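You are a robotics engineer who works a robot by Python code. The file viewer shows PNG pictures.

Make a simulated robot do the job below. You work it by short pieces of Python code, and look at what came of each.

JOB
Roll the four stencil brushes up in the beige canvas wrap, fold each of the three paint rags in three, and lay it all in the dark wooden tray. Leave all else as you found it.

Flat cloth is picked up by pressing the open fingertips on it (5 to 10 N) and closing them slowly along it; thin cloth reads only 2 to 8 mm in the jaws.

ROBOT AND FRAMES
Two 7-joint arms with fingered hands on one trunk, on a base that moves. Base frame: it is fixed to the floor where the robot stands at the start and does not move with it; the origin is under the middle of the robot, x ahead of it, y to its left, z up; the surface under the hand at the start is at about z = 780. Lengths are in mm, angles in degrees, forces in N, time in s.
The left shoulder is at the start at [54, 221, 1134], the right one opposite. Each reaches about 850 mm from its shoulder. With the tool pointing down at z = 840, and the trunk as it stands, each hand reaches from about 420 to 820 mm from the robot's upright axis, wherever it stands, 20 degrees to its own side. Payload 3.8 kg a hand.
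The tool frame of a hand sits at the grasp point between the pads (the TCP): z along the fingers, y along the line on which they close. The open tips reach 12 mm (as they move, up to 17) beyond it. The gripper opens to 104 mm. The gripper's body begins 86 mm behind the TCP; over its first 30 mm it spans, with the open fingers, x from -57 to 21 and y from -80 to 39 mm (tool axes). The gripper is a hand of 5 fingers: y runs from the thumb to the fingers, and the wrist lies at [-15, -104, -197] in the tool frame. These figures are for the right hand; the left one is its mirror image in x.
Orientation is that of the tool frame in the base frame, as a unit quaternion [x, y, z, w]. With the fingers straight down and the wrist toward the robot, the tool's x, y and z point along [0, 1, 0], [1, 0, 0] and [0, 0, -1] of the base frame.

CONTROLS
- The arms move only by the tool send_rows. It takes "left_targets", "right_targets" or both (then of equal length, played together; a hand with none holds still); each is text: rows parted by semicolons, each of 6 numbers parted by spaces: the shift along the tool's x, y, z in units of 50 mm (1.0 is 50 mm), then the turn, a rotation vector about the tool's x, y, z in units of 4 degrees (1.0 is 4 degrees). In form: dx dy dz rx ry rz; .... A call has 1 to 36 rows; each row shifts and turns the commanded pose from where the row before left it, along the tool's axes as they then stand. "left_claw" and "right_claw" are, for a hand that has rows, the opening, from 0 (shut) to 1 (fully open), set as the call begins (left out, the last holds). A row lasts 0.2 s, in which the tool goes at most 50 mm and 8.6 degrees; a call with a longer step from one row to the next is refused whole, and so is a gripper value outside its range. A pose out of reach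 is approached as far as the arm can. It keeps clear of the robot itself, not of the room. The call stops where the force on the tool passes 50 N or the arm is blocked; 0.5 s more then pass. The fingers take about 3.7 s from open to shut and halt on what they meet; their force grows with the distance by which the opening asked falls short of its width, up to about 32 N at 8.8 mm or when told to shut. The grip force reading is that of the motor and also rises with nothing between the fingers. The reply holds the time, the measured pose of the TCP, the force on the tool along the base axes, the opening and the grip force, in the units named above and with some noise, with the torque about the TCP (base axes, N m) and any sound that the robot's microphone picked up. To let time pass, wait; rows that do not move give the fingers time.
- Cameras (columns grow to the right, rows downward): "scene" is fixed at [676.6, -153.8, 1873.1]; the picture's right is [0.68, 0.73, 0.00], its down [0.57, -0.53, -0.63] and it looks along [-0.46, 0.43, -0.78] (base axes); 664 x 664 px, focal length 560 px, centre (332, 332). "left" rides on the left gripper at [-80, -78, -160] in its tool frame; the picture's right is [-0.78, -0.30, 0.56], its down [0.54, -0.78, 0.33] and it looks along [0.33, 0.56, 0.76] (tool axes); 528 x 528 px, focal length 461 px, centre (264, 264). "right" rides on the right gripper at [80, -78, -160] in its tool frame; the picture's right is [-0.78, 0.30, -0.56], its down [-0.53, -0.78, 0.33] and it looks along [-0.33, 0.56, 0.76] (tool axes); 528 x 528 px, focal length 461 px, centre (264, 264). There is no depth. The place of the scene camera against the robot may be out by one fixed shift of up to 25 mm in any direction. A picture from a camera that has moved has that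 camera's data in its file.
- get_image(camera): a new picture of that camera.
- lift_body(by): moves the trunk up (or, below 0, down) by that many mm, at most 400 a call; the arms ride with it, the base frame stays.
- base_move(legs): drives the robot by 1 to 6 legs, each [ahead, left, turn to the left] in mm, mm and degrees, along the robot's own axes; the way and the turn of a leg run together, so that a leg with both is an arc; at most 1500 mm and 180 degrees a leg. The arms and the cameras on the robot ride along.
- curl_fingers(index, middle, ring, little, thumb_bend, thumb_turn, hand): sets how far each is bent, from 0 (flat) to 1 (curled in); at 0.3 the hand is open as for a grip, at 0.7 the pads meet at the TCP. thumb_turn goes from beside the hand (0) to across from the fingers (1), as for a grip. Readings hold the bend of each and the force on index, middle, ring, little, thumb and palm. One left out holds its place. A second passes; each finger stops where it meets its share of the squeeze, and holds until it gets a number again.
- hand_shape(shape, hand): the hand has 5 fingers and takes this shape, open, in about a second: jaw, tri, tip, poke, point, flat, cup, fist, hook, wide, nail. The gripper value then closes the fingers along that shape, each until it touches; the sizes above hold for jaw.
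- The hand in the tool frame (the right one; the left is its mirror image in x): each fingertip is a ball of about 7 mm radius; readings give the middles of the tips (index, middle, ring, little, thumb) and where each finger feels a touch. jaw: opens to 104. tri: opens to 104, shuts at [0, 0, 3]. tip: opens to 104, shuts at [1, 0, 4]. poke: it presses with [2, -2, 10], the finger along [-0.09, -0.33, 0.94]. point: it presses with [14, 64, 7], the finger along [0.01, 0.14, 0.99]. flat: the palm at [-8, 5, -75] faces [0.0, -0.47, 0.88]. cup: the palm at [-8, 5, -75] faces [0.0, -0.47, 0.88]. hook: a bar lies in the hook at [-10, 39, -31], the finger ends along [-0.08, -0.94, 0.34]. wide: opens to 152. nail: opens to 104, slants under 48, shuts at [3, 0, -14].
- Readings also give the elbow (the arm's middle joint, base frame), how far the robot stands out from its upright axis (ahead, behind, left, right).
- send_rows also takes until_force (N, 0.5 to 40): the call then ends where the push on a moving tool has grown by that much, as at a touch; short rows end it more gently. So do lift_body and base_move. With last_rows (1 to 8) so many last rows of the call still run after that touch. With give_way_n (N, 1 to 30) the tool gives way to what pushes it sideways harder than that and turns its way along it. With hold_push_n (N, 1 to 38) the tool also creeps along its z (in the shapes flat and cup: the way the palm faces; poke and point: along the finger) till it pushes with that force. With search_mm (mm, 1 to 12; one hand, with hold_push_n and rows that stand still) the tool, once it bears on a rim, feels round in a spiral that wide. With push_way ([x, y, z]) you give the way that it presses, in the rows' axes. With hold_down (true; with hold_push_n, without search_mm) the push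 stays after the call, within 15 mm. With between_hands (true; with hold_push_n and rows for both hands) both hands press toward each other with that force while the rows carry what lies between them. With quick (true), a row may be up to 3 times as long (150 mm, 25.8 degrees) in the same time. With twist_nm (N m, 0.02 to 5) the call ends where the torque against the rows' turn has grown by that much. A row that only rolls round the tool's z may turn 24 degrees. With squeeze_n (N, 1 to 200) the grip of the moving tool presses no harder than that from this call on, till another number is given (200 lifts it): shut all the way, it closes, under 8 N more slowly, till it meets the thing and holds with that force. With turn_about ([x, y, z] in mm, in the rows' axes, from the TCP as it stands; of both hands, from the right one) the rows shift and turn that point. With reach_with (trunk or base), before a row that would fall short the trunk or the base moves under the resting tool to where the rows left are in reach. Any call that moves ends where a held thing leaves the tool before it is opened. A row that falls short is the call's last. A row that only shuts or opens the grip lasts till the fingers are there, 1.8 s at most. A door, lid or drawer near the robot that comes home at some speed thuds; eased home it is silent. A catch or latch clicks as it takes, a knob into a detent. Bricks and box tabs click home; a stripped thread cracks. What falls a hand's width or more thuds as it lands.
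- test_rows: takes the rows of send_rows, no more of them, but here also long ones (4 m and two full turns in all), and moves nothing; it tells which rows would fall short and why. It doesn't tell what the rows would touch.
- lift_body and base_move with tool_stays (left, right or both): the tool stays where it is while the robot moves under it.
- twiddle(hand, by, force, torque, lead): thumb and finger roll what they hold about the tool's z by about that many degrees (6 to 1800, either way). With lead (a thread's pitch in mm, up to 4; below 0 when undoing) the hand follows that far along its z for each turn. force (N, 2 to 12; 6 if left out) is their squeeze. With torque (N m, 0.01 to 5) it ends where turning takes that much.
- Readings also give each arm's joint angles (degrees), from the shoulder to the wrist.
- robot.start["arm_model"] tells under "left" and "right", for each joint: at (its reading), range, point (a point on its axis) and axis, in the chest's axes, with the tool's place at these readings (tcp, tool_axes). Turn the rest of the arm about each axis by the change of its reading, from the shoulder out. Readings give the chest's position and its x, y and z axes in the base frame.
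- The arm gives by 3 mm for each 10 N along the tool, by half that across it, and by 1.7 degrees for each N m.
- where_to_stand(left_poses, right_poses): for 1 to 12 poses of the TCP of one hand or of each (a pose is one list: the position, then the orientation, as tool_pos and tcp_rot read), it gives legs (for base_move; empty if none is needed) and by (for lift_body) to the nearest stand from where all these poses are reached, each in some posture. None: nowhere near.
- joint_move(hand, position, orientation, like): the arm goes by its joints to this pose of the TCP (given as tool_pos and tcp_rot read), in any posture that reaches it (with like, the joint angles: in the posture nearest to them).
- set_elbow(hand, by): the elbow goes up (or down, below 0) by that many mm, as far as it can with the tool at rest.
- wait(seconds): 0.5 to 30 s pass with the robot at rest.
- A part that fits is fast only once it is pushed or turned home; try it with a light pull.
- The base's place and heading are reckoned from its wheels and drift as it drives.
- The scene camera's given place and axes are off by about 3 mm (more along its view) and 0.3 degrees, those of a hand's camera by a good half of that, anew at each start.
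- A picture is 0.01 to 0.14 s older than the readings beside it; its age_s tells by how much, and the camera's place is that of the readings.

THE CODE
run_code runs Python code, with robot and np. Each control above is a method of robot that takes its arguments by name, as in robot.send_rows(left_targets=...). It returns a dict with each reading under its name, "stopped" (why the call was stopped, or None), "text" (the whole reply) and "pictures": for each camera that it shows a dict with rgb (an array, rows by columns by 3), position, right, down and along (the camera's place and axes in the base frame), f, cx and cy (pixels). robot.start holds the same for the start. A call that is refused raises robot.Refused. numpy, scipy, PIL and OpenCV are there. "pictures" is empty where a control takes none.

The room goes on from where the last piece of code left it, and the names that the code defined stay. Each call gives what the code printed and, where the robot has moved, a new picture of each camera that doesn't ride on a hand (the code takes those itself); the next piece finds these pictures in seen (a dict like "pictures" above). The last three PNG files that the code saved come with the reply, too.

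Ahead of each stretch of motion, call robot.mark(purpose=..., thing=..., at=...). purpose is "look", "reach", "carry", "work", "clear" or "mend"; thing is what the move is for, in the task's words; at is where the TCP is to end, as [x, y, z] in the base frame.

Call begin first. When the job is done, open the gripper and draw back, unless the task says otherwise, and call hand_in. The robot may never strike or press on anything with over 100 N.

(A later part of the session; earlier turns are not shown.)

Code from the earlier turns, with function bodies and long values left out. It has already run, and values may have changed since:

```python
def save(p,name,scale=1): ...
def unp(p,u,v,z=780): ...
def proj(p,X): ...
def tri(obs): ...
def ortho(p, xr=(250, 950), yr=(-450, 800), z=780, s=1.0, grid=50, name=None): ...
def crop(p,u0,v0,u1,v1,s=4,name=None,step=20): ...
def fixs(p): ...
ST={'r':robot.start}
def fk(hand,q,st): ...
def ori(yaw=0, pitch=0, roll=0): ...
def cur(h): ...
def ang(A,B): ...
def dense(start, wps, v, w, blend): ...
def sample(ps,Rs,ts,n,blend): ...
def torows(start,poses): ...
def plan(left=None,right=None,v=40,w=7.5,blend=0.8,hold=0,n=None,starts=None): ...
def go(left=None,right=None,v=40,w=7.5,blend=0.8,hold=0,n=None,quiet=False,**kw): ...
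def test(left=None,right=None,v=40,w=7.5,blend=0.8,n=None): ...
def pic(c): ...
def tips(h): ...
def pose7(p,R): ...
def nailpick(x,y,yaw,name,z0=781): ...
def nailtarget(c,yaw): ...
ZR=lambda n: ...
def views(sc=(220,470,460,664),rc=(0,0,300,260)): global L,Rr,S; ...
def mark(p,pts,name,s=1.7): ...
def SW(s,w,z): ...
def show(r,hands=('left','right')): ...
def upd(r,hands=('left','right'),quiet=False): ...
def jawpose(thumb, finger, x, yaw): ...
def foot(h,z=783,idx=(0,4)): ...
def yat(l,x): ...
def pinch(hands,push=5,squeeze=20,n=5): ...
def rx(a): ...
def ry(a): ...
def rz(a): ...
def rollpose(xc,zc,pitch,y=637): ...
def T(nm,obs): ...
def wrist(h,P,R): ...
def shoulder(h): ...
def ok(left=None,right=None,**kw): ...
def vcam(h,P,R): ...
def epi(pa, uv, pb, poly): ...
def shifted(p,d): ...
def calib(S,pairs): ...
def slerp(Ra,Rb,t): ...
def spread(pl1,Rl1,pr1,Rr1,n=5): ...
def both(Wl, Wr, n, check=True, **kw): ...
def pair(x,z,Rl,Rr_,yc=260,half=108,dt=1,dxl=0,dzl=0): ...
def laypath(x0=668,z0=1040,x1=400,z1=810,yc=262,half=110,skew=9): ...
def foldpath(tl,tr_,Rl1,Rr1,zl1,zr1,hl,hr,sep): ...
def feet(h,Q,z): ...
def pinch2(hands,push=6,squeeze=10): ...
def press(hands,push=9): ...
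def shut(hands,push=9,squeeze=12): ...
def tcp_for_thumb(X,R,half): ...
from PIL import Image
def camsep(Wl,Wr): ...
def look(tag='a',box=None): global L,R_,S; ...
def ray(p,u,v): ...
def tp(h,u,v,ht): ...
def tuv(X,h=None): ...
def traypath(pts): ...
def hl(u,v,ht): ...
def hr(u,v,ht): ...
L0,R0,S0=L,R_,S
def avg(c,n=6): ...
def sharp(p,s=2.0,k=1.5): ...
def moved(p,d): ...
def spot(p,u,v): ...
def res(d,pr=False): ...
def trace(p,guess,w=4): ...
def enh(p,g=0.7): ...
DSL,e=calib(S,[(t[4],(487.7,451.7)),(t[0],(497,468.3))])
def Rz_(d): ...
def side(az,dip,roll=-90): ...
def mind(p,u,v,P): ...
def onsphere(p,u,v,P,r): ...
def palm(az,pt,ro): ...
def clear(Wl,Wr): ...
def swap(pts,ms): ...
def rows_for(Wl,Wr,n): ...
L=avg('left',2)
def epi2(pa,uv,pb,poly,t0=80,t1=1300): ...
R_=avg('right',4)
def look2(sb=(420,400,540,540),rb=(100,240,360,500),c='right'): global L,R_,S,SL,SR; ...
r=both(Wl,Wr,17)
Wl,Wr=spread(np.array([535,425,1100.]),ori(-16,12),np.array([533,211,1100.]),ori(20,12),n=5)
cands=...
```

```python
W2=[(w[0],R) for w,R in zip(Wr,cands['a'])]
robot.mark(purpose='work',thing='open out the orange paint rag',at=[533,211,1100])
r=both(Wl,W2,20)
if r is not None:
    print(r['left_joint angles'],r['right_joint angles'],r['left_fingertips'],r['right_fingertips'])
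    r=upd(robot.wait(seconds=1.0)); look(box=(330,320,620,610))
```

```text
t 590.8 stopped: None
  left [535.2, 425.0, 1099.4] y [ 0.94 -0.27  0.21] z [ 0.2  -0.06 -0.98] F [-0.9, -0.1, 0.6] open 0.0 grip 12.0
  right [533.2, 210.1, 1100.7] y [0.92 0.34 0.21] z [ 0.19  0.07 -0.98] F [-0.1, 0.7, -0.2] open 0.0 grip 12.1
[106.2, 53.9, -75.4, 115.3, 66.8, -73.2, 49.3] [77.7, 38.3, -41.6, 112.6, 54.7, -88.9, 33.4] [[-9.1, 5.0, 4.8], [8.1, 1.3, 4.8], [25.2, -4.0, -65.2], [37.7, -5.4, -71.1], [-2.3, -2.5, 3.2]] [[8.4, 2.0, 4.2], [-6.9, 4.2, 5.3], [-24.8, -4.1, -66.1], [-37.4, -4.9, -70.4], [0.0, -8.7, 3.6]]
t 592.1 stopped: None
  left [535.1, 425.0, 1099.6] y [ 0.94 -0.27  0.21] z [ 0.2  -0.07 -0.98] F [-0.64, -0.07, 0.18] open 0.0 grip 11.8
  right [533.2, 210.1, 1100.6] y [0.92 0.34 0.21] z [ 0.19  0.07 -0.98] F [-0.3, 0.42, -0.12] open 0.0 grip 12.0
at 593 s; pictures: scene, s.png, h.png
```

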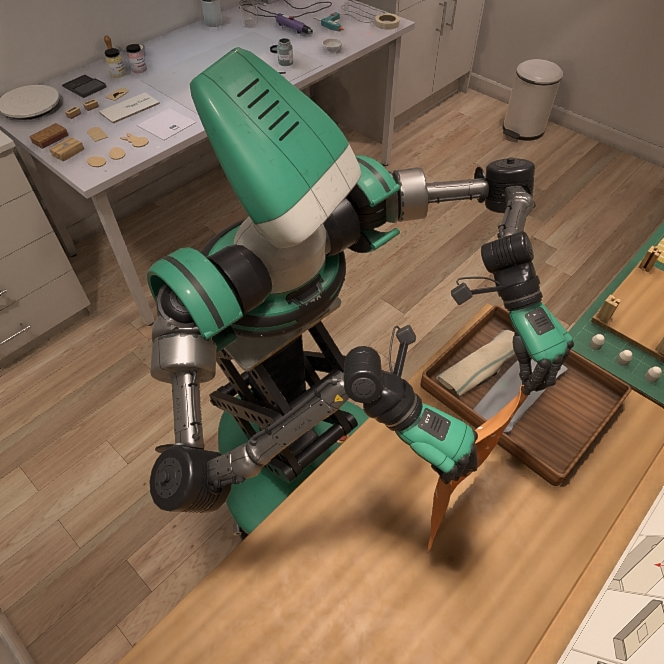

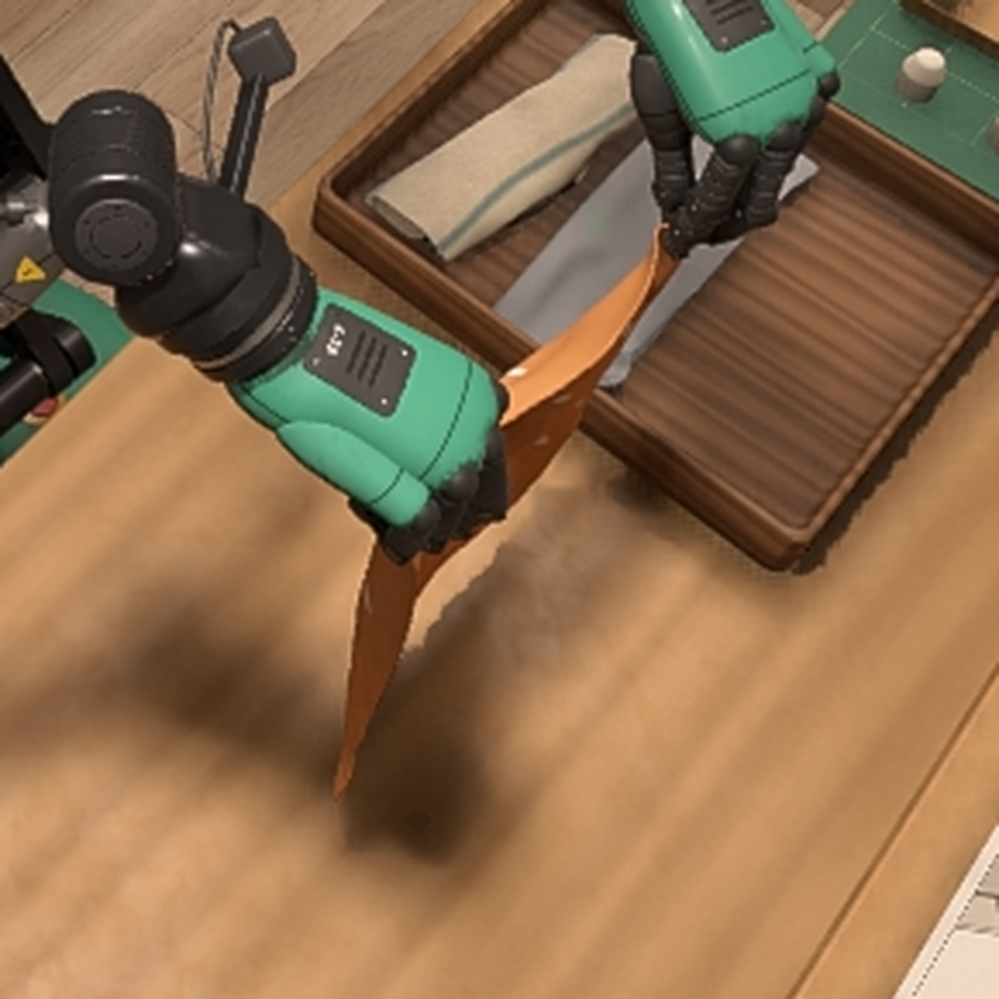

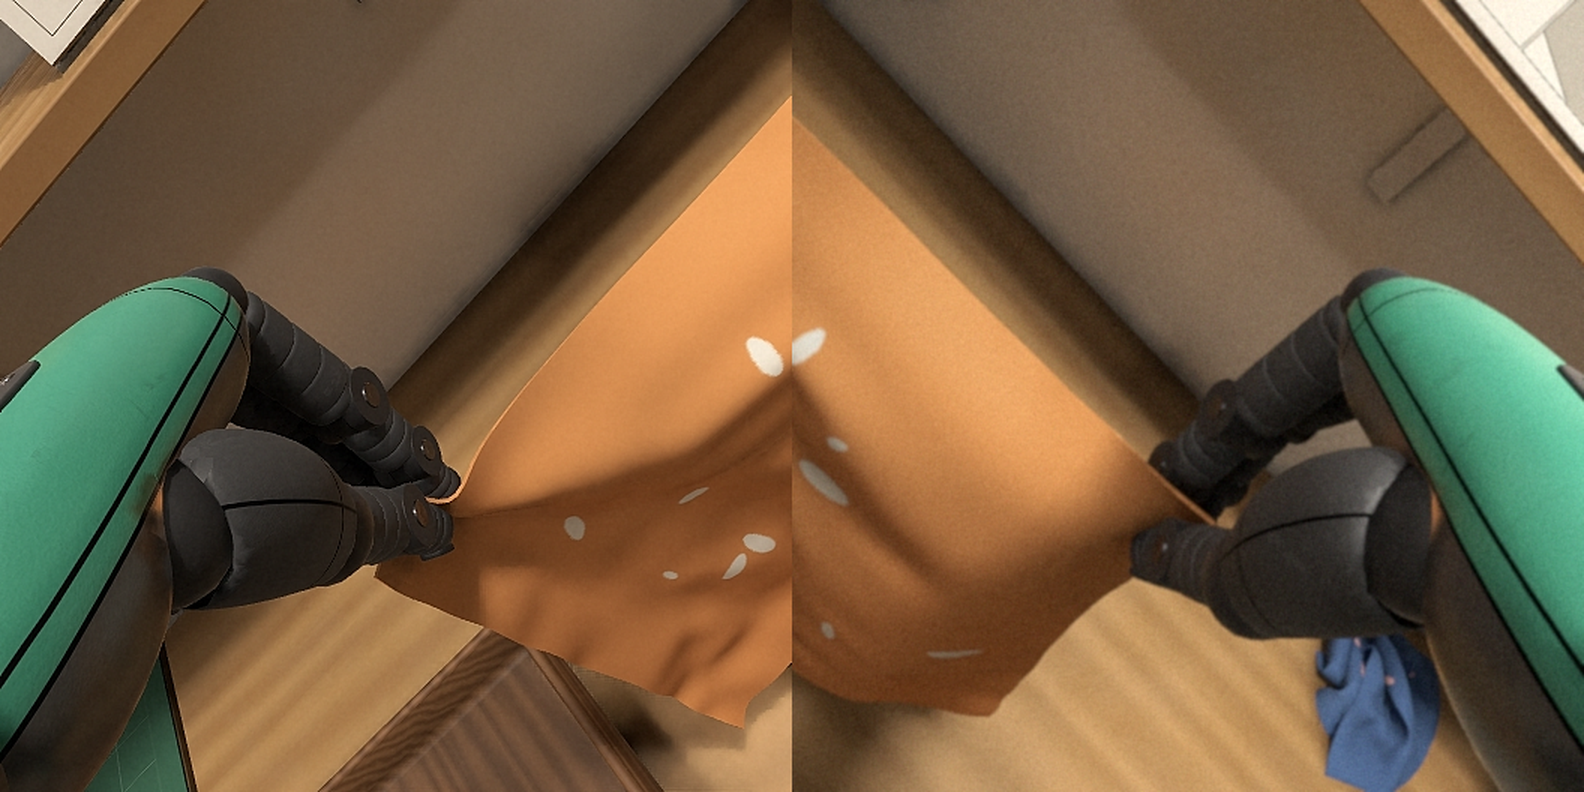

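```python
S=avg('scene',4); DS=np.array([-11.5,-16,0.]); SR=shifted(S,DS); SL=shifted(S,DSL)
crop(enh(sharp(S,1.0,0.8),0.85),415,370,555,560,s=5.5,name='/tmp/c1.png',step=10)
BR=T('BR',[(SR,427.5,553),(R_,134,477)])
print('BL ray',[(z,unp(L,495,486,z).round().tolist(),proj(SL,unp(L,495,486,z)).round().tolist()) for z in (840,850,860,870)])
print([proj(SL,t).round(1) for t in tips('left')[[0,1,4]]])
T('spot',[(L,510,237.5),(R_,10,231)])
```

```text
BR [567. 165. 859.] [[-0.4, 0.1], [0.1, -1.0]]
BL ray [(840, [521.0, 416.0, 840.0], [486.0, 453.0]), (850, [518.0, 415.0, 850.0], [486.0, 450.0]), (860, [515.0, 414.0, 860.0], [485.0, 447.0]), (870, [512.0, 414.0, 870.0], [485.0, 444.0])]
[array([527.1, 389.2]), array([533.7, 383.9]), array([527.4, 384.2])]
spot [ 524.  320. 1051.] [[9.3, 7.2], [9.0, -7.0]]
at 593 s; pictures: c1.png
```

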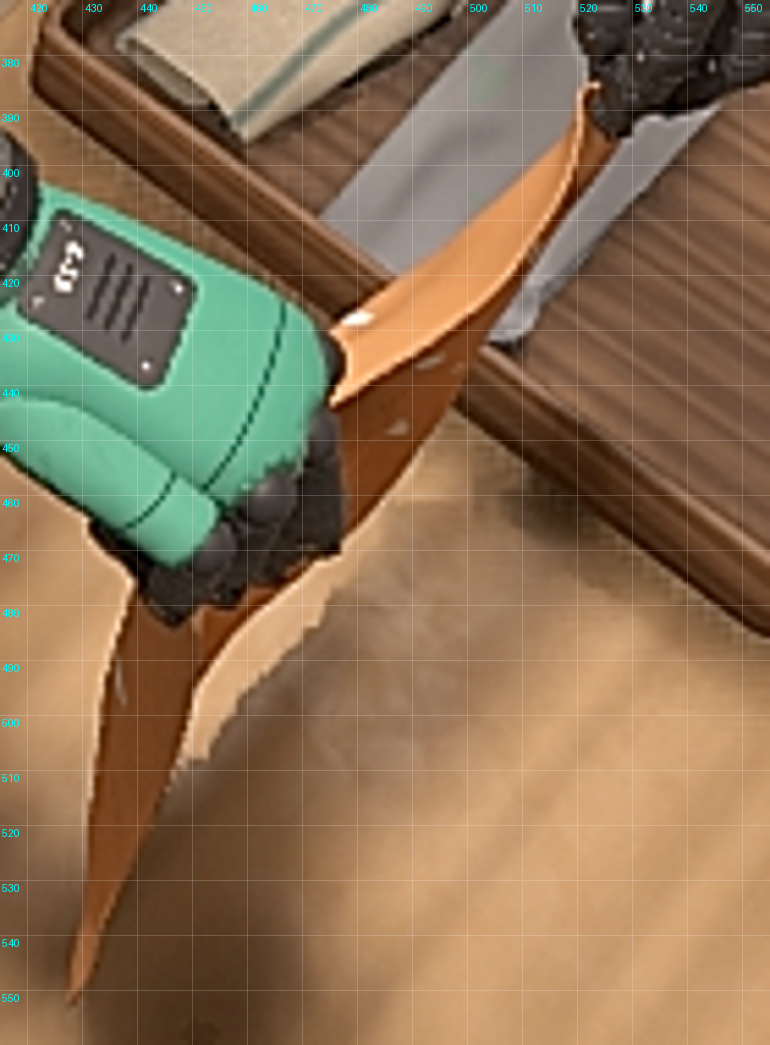

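```python
robot.mark(purpose='carry',thing='orange paint rag',at=[520,525,1100])
r=upd(robot.base_move(legs=[[-20,312,1.0]]))
print(r['robot x, y, heading'])
pl,pr=cur('left')[0],cur('right')[0]
S=avg('scene',4); L=avg('left',2); R_=avg('right',3)
crop(enh(sharp(S,1.0,0.8),0.85),490,270,640,450,s=6,name='/tmp/c1.png',step=10)
Image.fromarray(np.hstack([L['rgb'],R_['rgb']])).resize((1584,792),Image.LANCZOS).save('/tmp/h.png')
```

```text
t 595.9 stopped: None
  left [515.4, 741.9, 1099.2] y [ 0.94 -0.26  0.21] z [ 0.2  -0.06 -0.98] F [-0.9, 0.0, 0.4] open 0.0 grip 12.1
  right [516.6, 527.8, 1100.1] y [0.91 0.35 0.21] z [ 0.19  0.08 -0.98] F [-0.3, 0.5, 0.0] open 0.0 grip 12.1
[-28.3, 625.8, -0.2]
at 598 s; pictures: scene, c1.png, h.png
```

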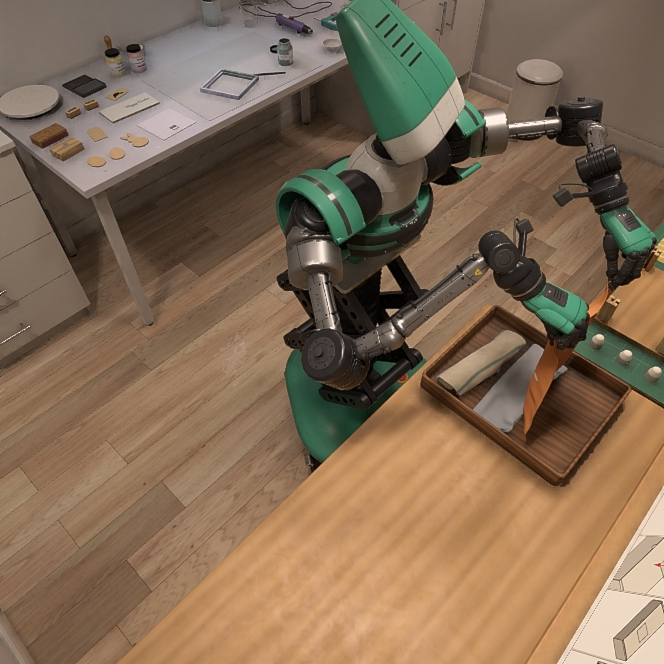

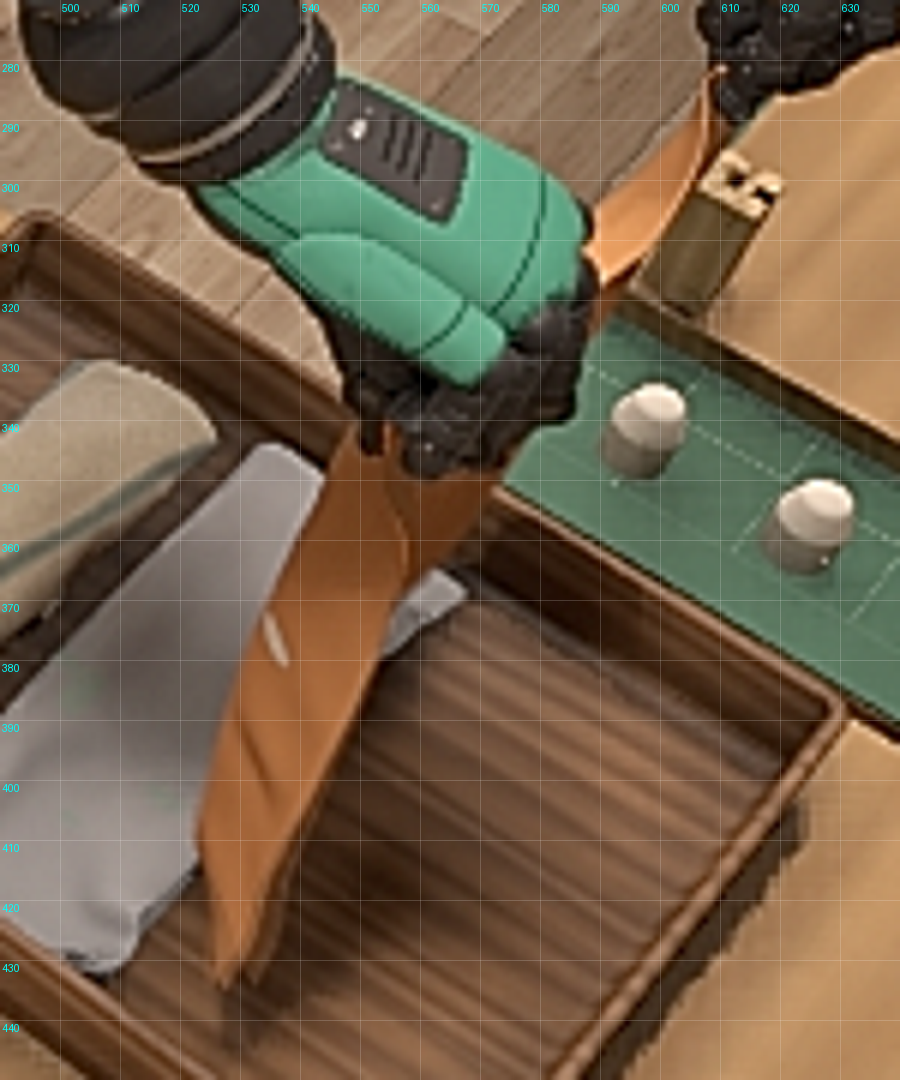

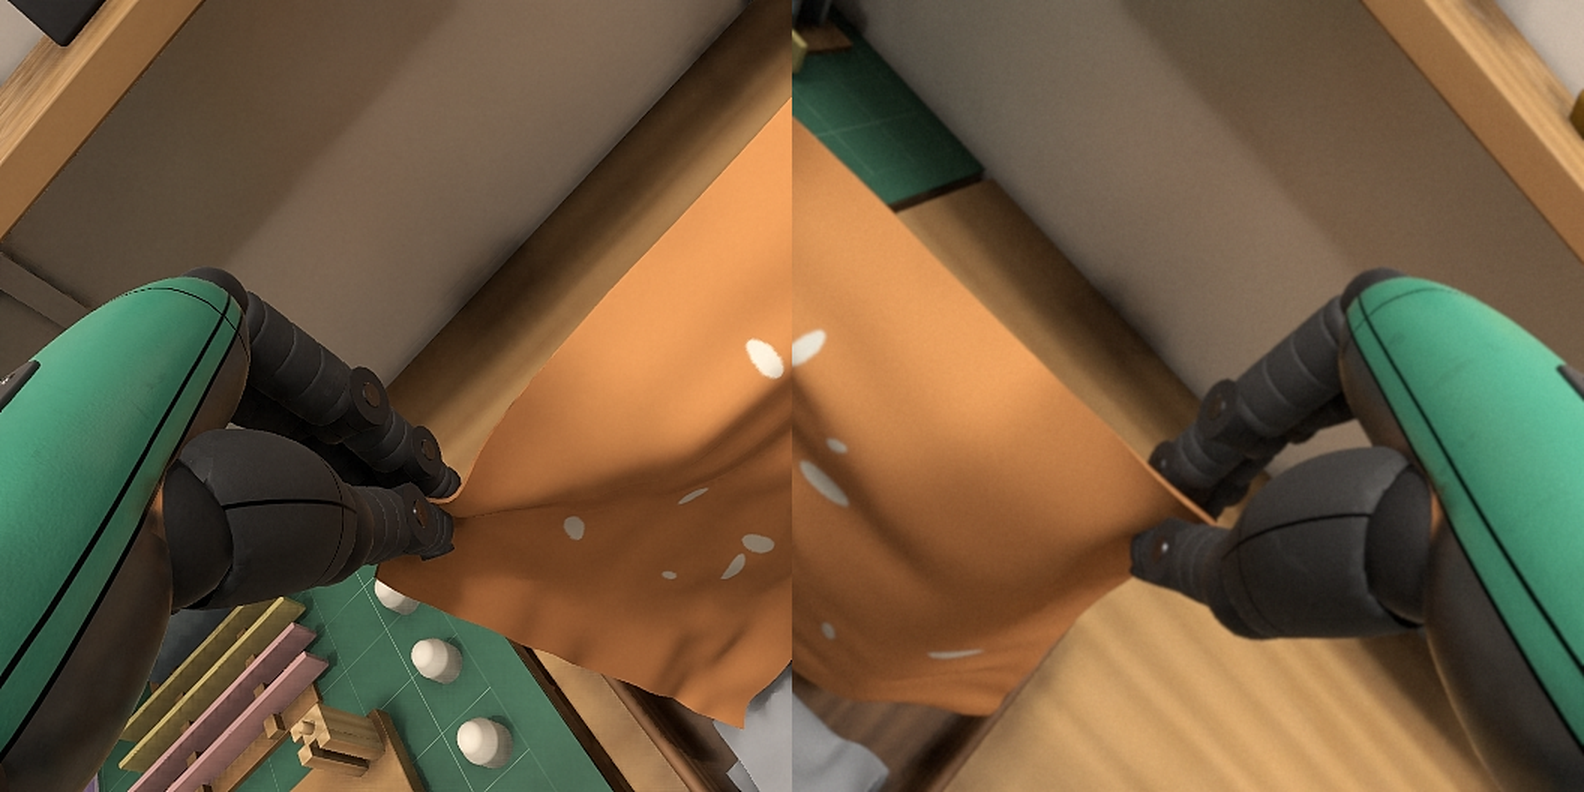

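```python
a_=ortho(S0,xr=(260,720),yr=(440,860),z=826,s=1.8,grid=50,name='/tmp/t1.png'); b_=ortho(S,xr=(260,720),yr=(440,860),z=826,s=1.8,grid=50,name='/tmp/t2.png')
A_=np.array(Image.open('/tmp/t1.png').convert('RGB')); B_=np.array(Image.open('/tmp/t2.png').convert('RGB'))
Image.fromarray(np.hstack([A_,B_])).save('/tmp/t1.png')
g=lambda x: x.mean(2)
Image.fromarray(np.dstack([g(A_),g(B_),g(B_)]).clip(0,170).__mul__(1.5).astype(np.uint8)).save('/tmp/t2.png')
```

```text
at 598 s; pictures: t1.png, t2.png
```

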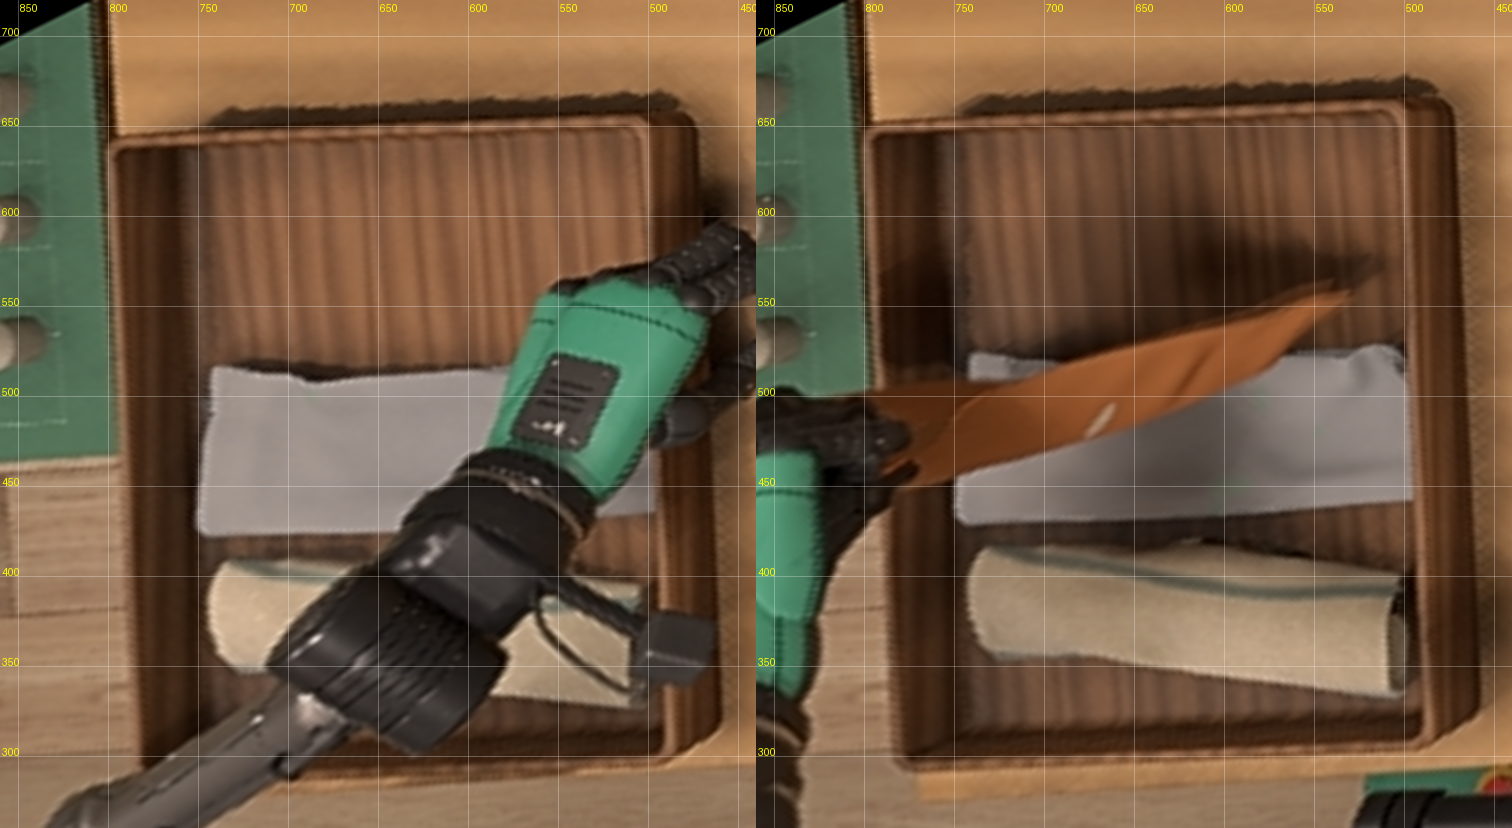

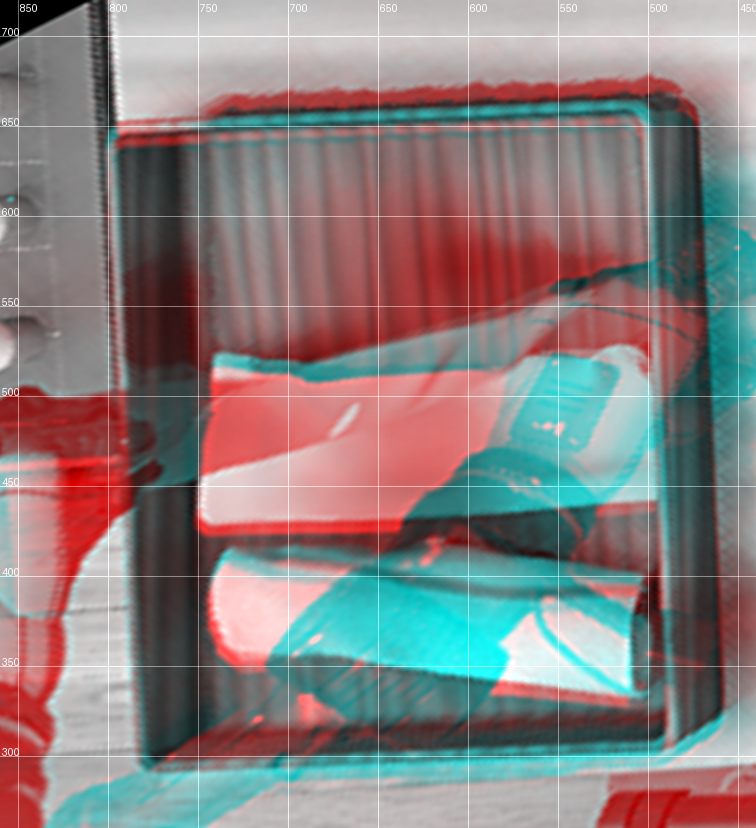

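```python
O_=np.array([305.5,635.5,0])
S=avg('scene',3); L=avg('left',2); R_=avg('right',3)
# left pinch: same feature as before the drive
Xold=unp(SL,521.5,385.5,1106); off=Xold-np.array([535.1,425,1099.6]); Xs=unp(S,610,281.5,1106); print('left offset',(pl+off-Xs).round(1))
print('BR scene',unp(S,527.3,435.5,859).round(1),'told',unp(R_,134,477,859).round(1))
crop(enh(L,0.8),380,420,528,528,s=6,name='/tmp/c1.png'); crop(enh(sharp(R_),0.8),0,420,180,528,s=5.5,name='/tmp/c2.png')
```

```text
left offset [ -2.9 -14.3  -0.4]
BR scene [564.  507.1 859. ] told [550.2 481.6 859. ]
at 598 s; pictures: c1.png, c2.png
```

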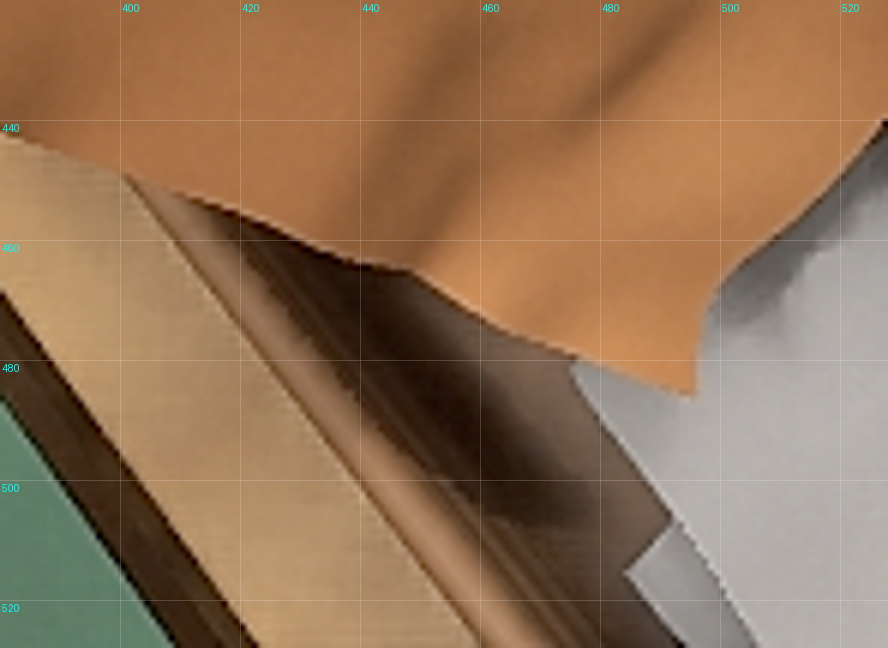

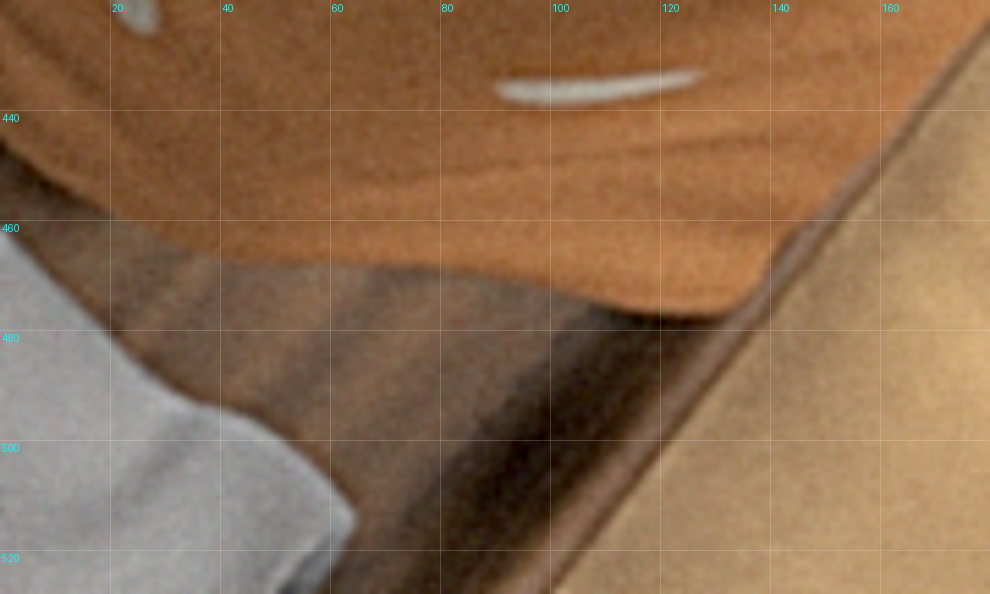

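```python
OFF={'right':np.array([-12,-24.,0]),'left':np.array([-3,-14.,0])}
for uv in [(401,449),(460,527),(416,456),(472,527)]: print('L',tuv(unp(L,*uv,828),'left'))
for uv in [(100,527),(178,427),(92,527),(150,457)]: print('R',tuv(unp(R_,*uv,826),'right'))
print('grey top corner L',tuv(unp(L,475,480,802),'left'),'bottom',tuv(unp(L,483.5,515,795),'left'),'R',tuv(unp(R_,65,514,800),'right'))
print('grey scene',tuv(unp(S,568,368.5,800)),tuv(unp(S,508,433,798)))
print('BL',tuv(unp(L,495.5,486,848),'left'),'BR',tuv(unp(R_,134,477,859),'right'),'hands',tuv(pl,'left'),tuv(pr,'right'))
```

```text
L [274.9 142.4  35.5]
L [201.7 143.6  35.5]
L [261.9 135.8  35.5]
L [196.6 136.3  35.5]
R [ 219. -151.   36.]
R [ 327.2 -153.5   36. ]
R [ 215.2 -145.8   36. ]
R [ 287.  -149.2   36. ]
grey top corner L [226.5 113.8   9.5] bottom [206.1 128.2   2.5] R [ 216.5 -126.8   10. ]
grey scene [219.4 118.8  10. ] [ 213.5 -123.3    8. ]
BL [200.5 100.5  55.5] BR [ 250.8 -141.    69. ] hands [217.9 111.  306.7] [219.2 -93.4 310.1]
at 598 s; pictures: none, as the robot has not moved
```

```python
OFF={'right':np.array([-12,-30.,0]),'left':np.array([-3,-19.,0])}
ZP=dict(vl=116,vr=-95.5,dh=6,du=0,yl=-22,yr=6)
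def zpath(pts):
    Wl=[(tp('left',u+ZP['du'],ZP['vl'],h+ZP['dh']),ori(ZP['yl']+2.5,pt),dt) for u,h,pt,dt in pts]
    Wr=[(tp('right',u-ZP['du'],ZP['vr'],h-ZP['dh']),ori(ZP['yr']+2.5,pt),dt) for u,h,pt,dt in pts]
    return Wl,Wr
Wl,Wr=zpath([(270,295,12,1),(302,270,12,1)])
print(np.linalg.norm(Wl[-1][0]-Wr[-1][0]),np.linalg.norm(pl-pr),clear(Wl,Wr))
robot.mark(purpose='carry',thing='orange paint rag',at=Wr[-1][0].round().tolist())
r=both(Wl,Wr,8)
r=upd(robot.wait(seconds=1.0)); look(box=(440,240,664,500))
```

```text
222.77121081351723 214.10525448946834 [(122, 7, 7), (122, 7, 7)]
t 599.8 stopped: None
  left [598.9, 744.9, 1068.8] y [ 0.92 -0.33  0.21] z [ 0.2  -0.07 -0.98] F [-0.7, 0.1, 0.5] open 0.0 grip 12.0
  right [599.2, 522.2, 1053.6] y [0.97 0.15 0.21] z [ 0.21  0.03 -0.98] F [-0.2, 0.5, 0.1] open 0.0 grip 12.2
t 601.0 stopped: None
  left [599.2, 744.8, 1068.3] y [ 0.92 -0.33  0.21] z [ 0.2  -0.07 -0.98] F [-0.65, -0.04, 0.44] open 0.0 grip 12.5
  right [599.4, 522.2, 1053.4] y [0.97 0.15 0.21] z [ 0.21  0.03 -0.98] F [-0.13, 0.43, 0.07] open 0.0 grip 11.6
at 601 s; pictures: scene, s.png, h.png
```

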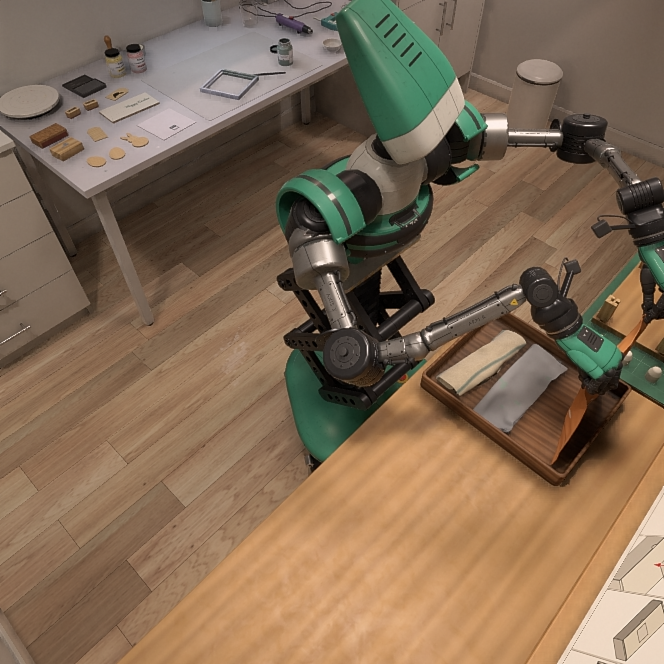

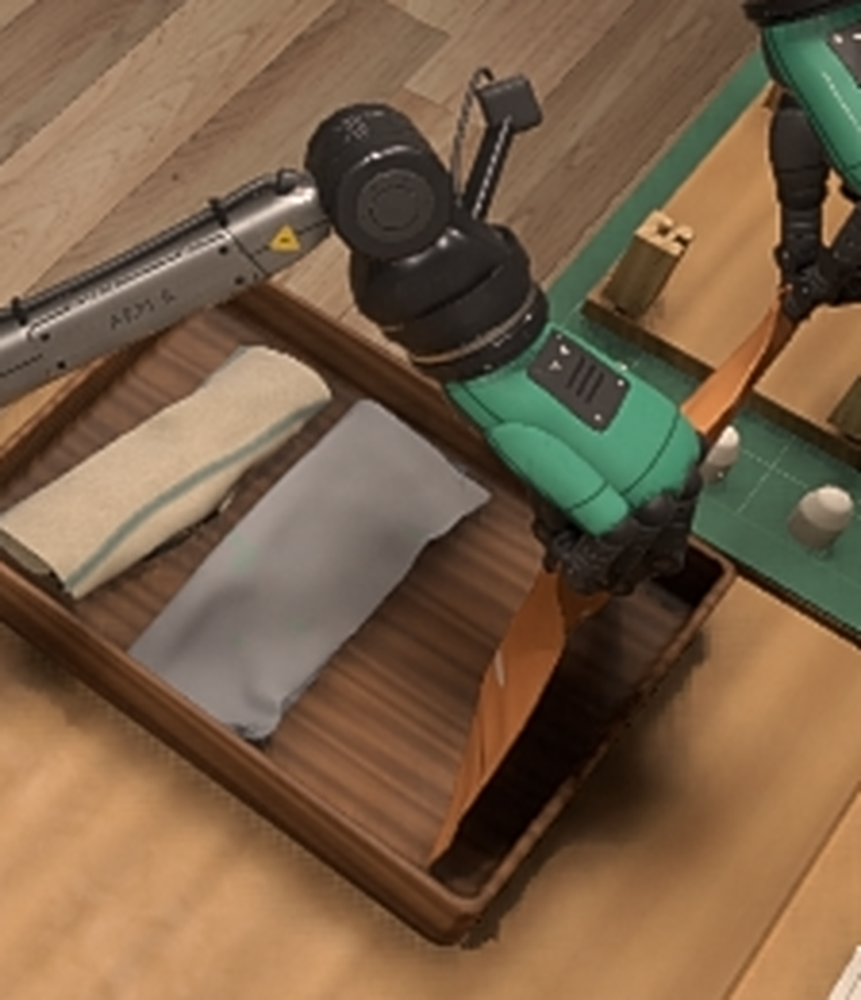

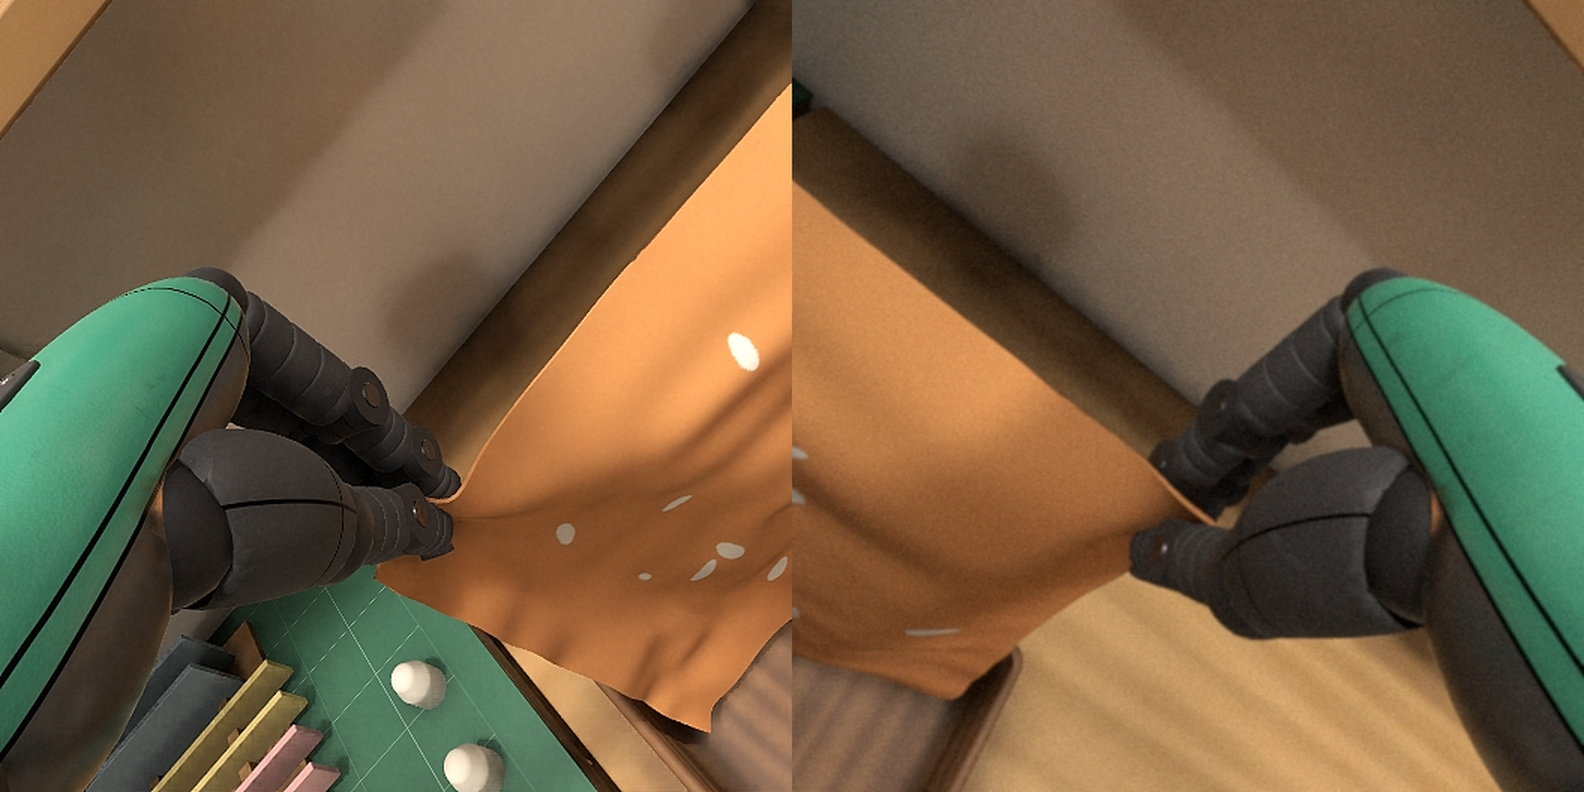

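```python
SR=shifted(S,OFF['right']); SL=shifted(S,OFF['left'])
BR=T('BR',[(SR,440+428/3.846,240+870/3.846),(R_,(960-792)/1.5,700/1.5)]); print(tuv(BR,'right'))
for ht in (10,20,30): print(hl(711,733,ht),hl(712,697,ht),hl(790,620,ht),hr(960,700,ht),hr(795,652,ht))
print('far corner R rim',hr(1012,655,36))
```

```text
BR [621. 488. 808.] [[0.7, 0.2], [-0.3, 1.8]]
[ 322.3 -131.8   17.8]
[297.  123.3  10. ] [307.9 109.6  10. ] [305.7  52.7  10. ] [ 326.5 -133.5   10. ] [306.9 -48.   10. ]
[293.9 122.3  20. ] [304.6 108.9  20. ] [302.4  53.4  20. ] [ 322.9 -130.8   20. ] [303.8 -47.5  20. ]
[290.8 121.2  30. ] [301.2 108.2  30. ] [299.1  54.1  30. ] [ 319.2 -128.1   30. ] [300.6 -47.   30. ]
far corner R rim [ 350.5 -140.8   36. ]
at 601 s; pictures: none, as the robot has not moved
```

```python
ZP.update(vl=122,vr=-93.5,dh=5)
Wl,Wr=zpath([(298,250,12,2),(265,241,13,3),(228,233,14,3.5),(201,198,15,4)])
robot.mark(purpose='work',thing='fold the orange paint rag in three in the tray',at=Wr[-1][0].round().tolist())
r=both(Wl,Wr,14)
r=upd(robot.wait(seconds=0.5)); look(box=(430,260,664,500))
```

```text
t 604.7 stopped: None
  left [497.8, 746.9, 995.9] y [ 0.91 -0.32  0.26] z [ 0.24 -0.09 -0.97] F [-0.7, -0.7, 0.5] open 0.0 grip 11.6
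  right [498.4, 521.3, 983.8] y [0.96 0.14 0.25] z [ 0.25  0.04 -0.97] F [-0.1, 1.0, -0.1] open 0.0 grip 12.4
t 605.5 stopped: None
  left [498.2, 746.8, 996.0] y [ 0.91 -0.32  0.26] z [ 0.24 -0.09 -0.97] F [-0.69, -0.74, 0.47] open 0.0 grip 12.8
  right [498.3, 520.8, 983.5] y [0.95 0.14 0.26] z [ 0.26  0.04 -0.97] F [-0.19, 1.21, 0.07] open 0.0 grip 12.1
at 606 s; pictures: scene, s.png, h.png
```

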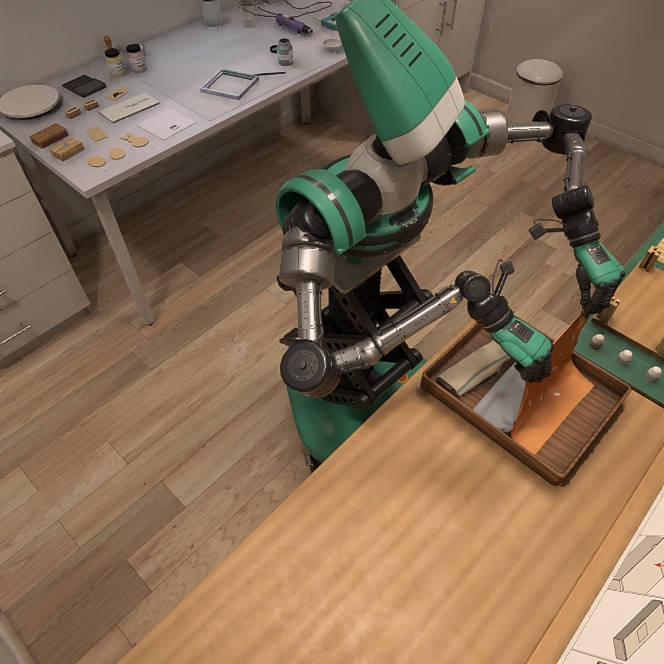

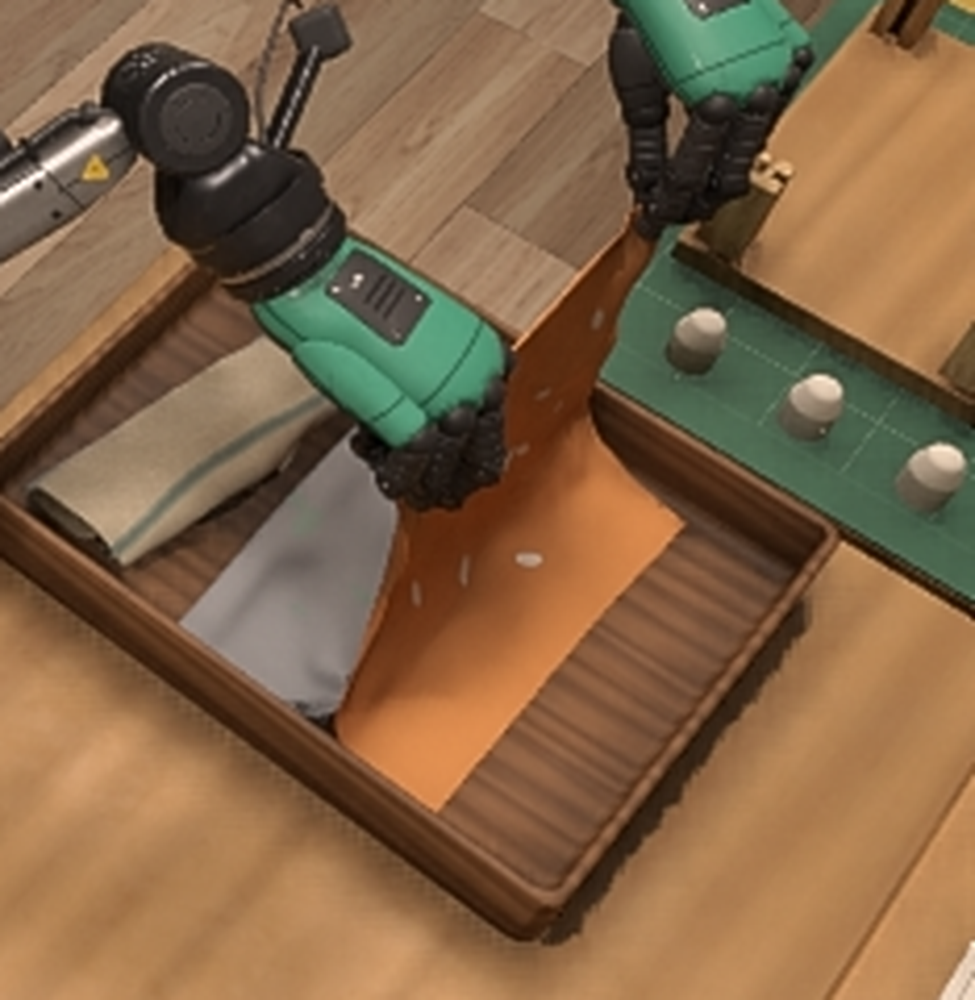

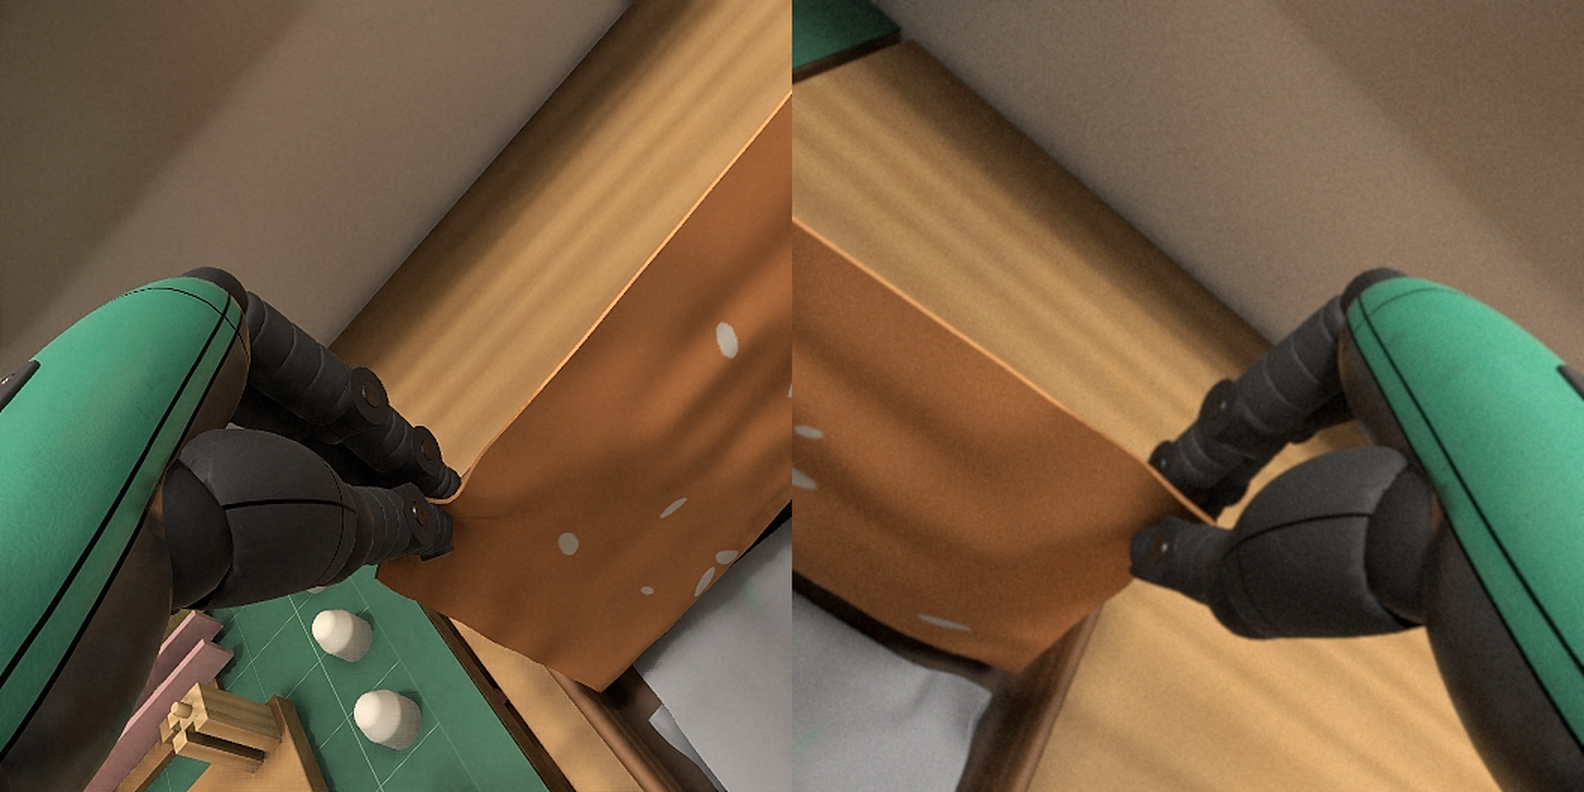

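```python
k_=1000/240
for uv in [(440,810),(510,722),(590,628),(640,575),(686,522)]: print(tuv(unp(S,430+uv[0]/k_,260+uv[1]/k_,792)))
print('bend L',hl(600,692,15),hl(790,500,15),'R',hr(1018,672,15),hr(795,578,15))
```

```text
[ 282.8 -121.9    2. ]
[281.9 -52.5   2. ]
[283.   27.7   2. ]
[285.5  76.9   2. ]
[286.5 126.2   2. ]
bend L [225.5 141.2  15. ] [222.   16.6  15. ] R [ 230.2 -126.5   15. ] [215.  -20.2  15. ]
at 606 s; pictures: none, as the robot has not moved
```

```python
ZP.update(vl=120,vr=-94.5)
Wl,Wr=zpath([(182,184,15,2),(168,176,15,2),(190,167,14,2.5),(225,137,12,4),(260,103,10,4),(286,84,10,3.5)])
r=both(Wl,Wr,18)
r=upd(robot.wait(seconds=0.5),quiet=True); look(box=(430,260,664,500))
```

```text
t 610.6 stopped: None
  left [583.1, 748.9, 881.5] y [ 0.93 -0.33  0.18] z [ 0.17 -0.06 -0.98] F [-0.5, -0.3, 0.5] open 0.0 grip 12.2
  right [582.5, 523.7, 868.9] y [0.97 0.15 0.17] z [ 0.17  0.03 -0.98] F [-0.3, 0.6, 0.0] open 0.0 grip 11.2
at 611 s; pictures: scene, s.png, h.png
```

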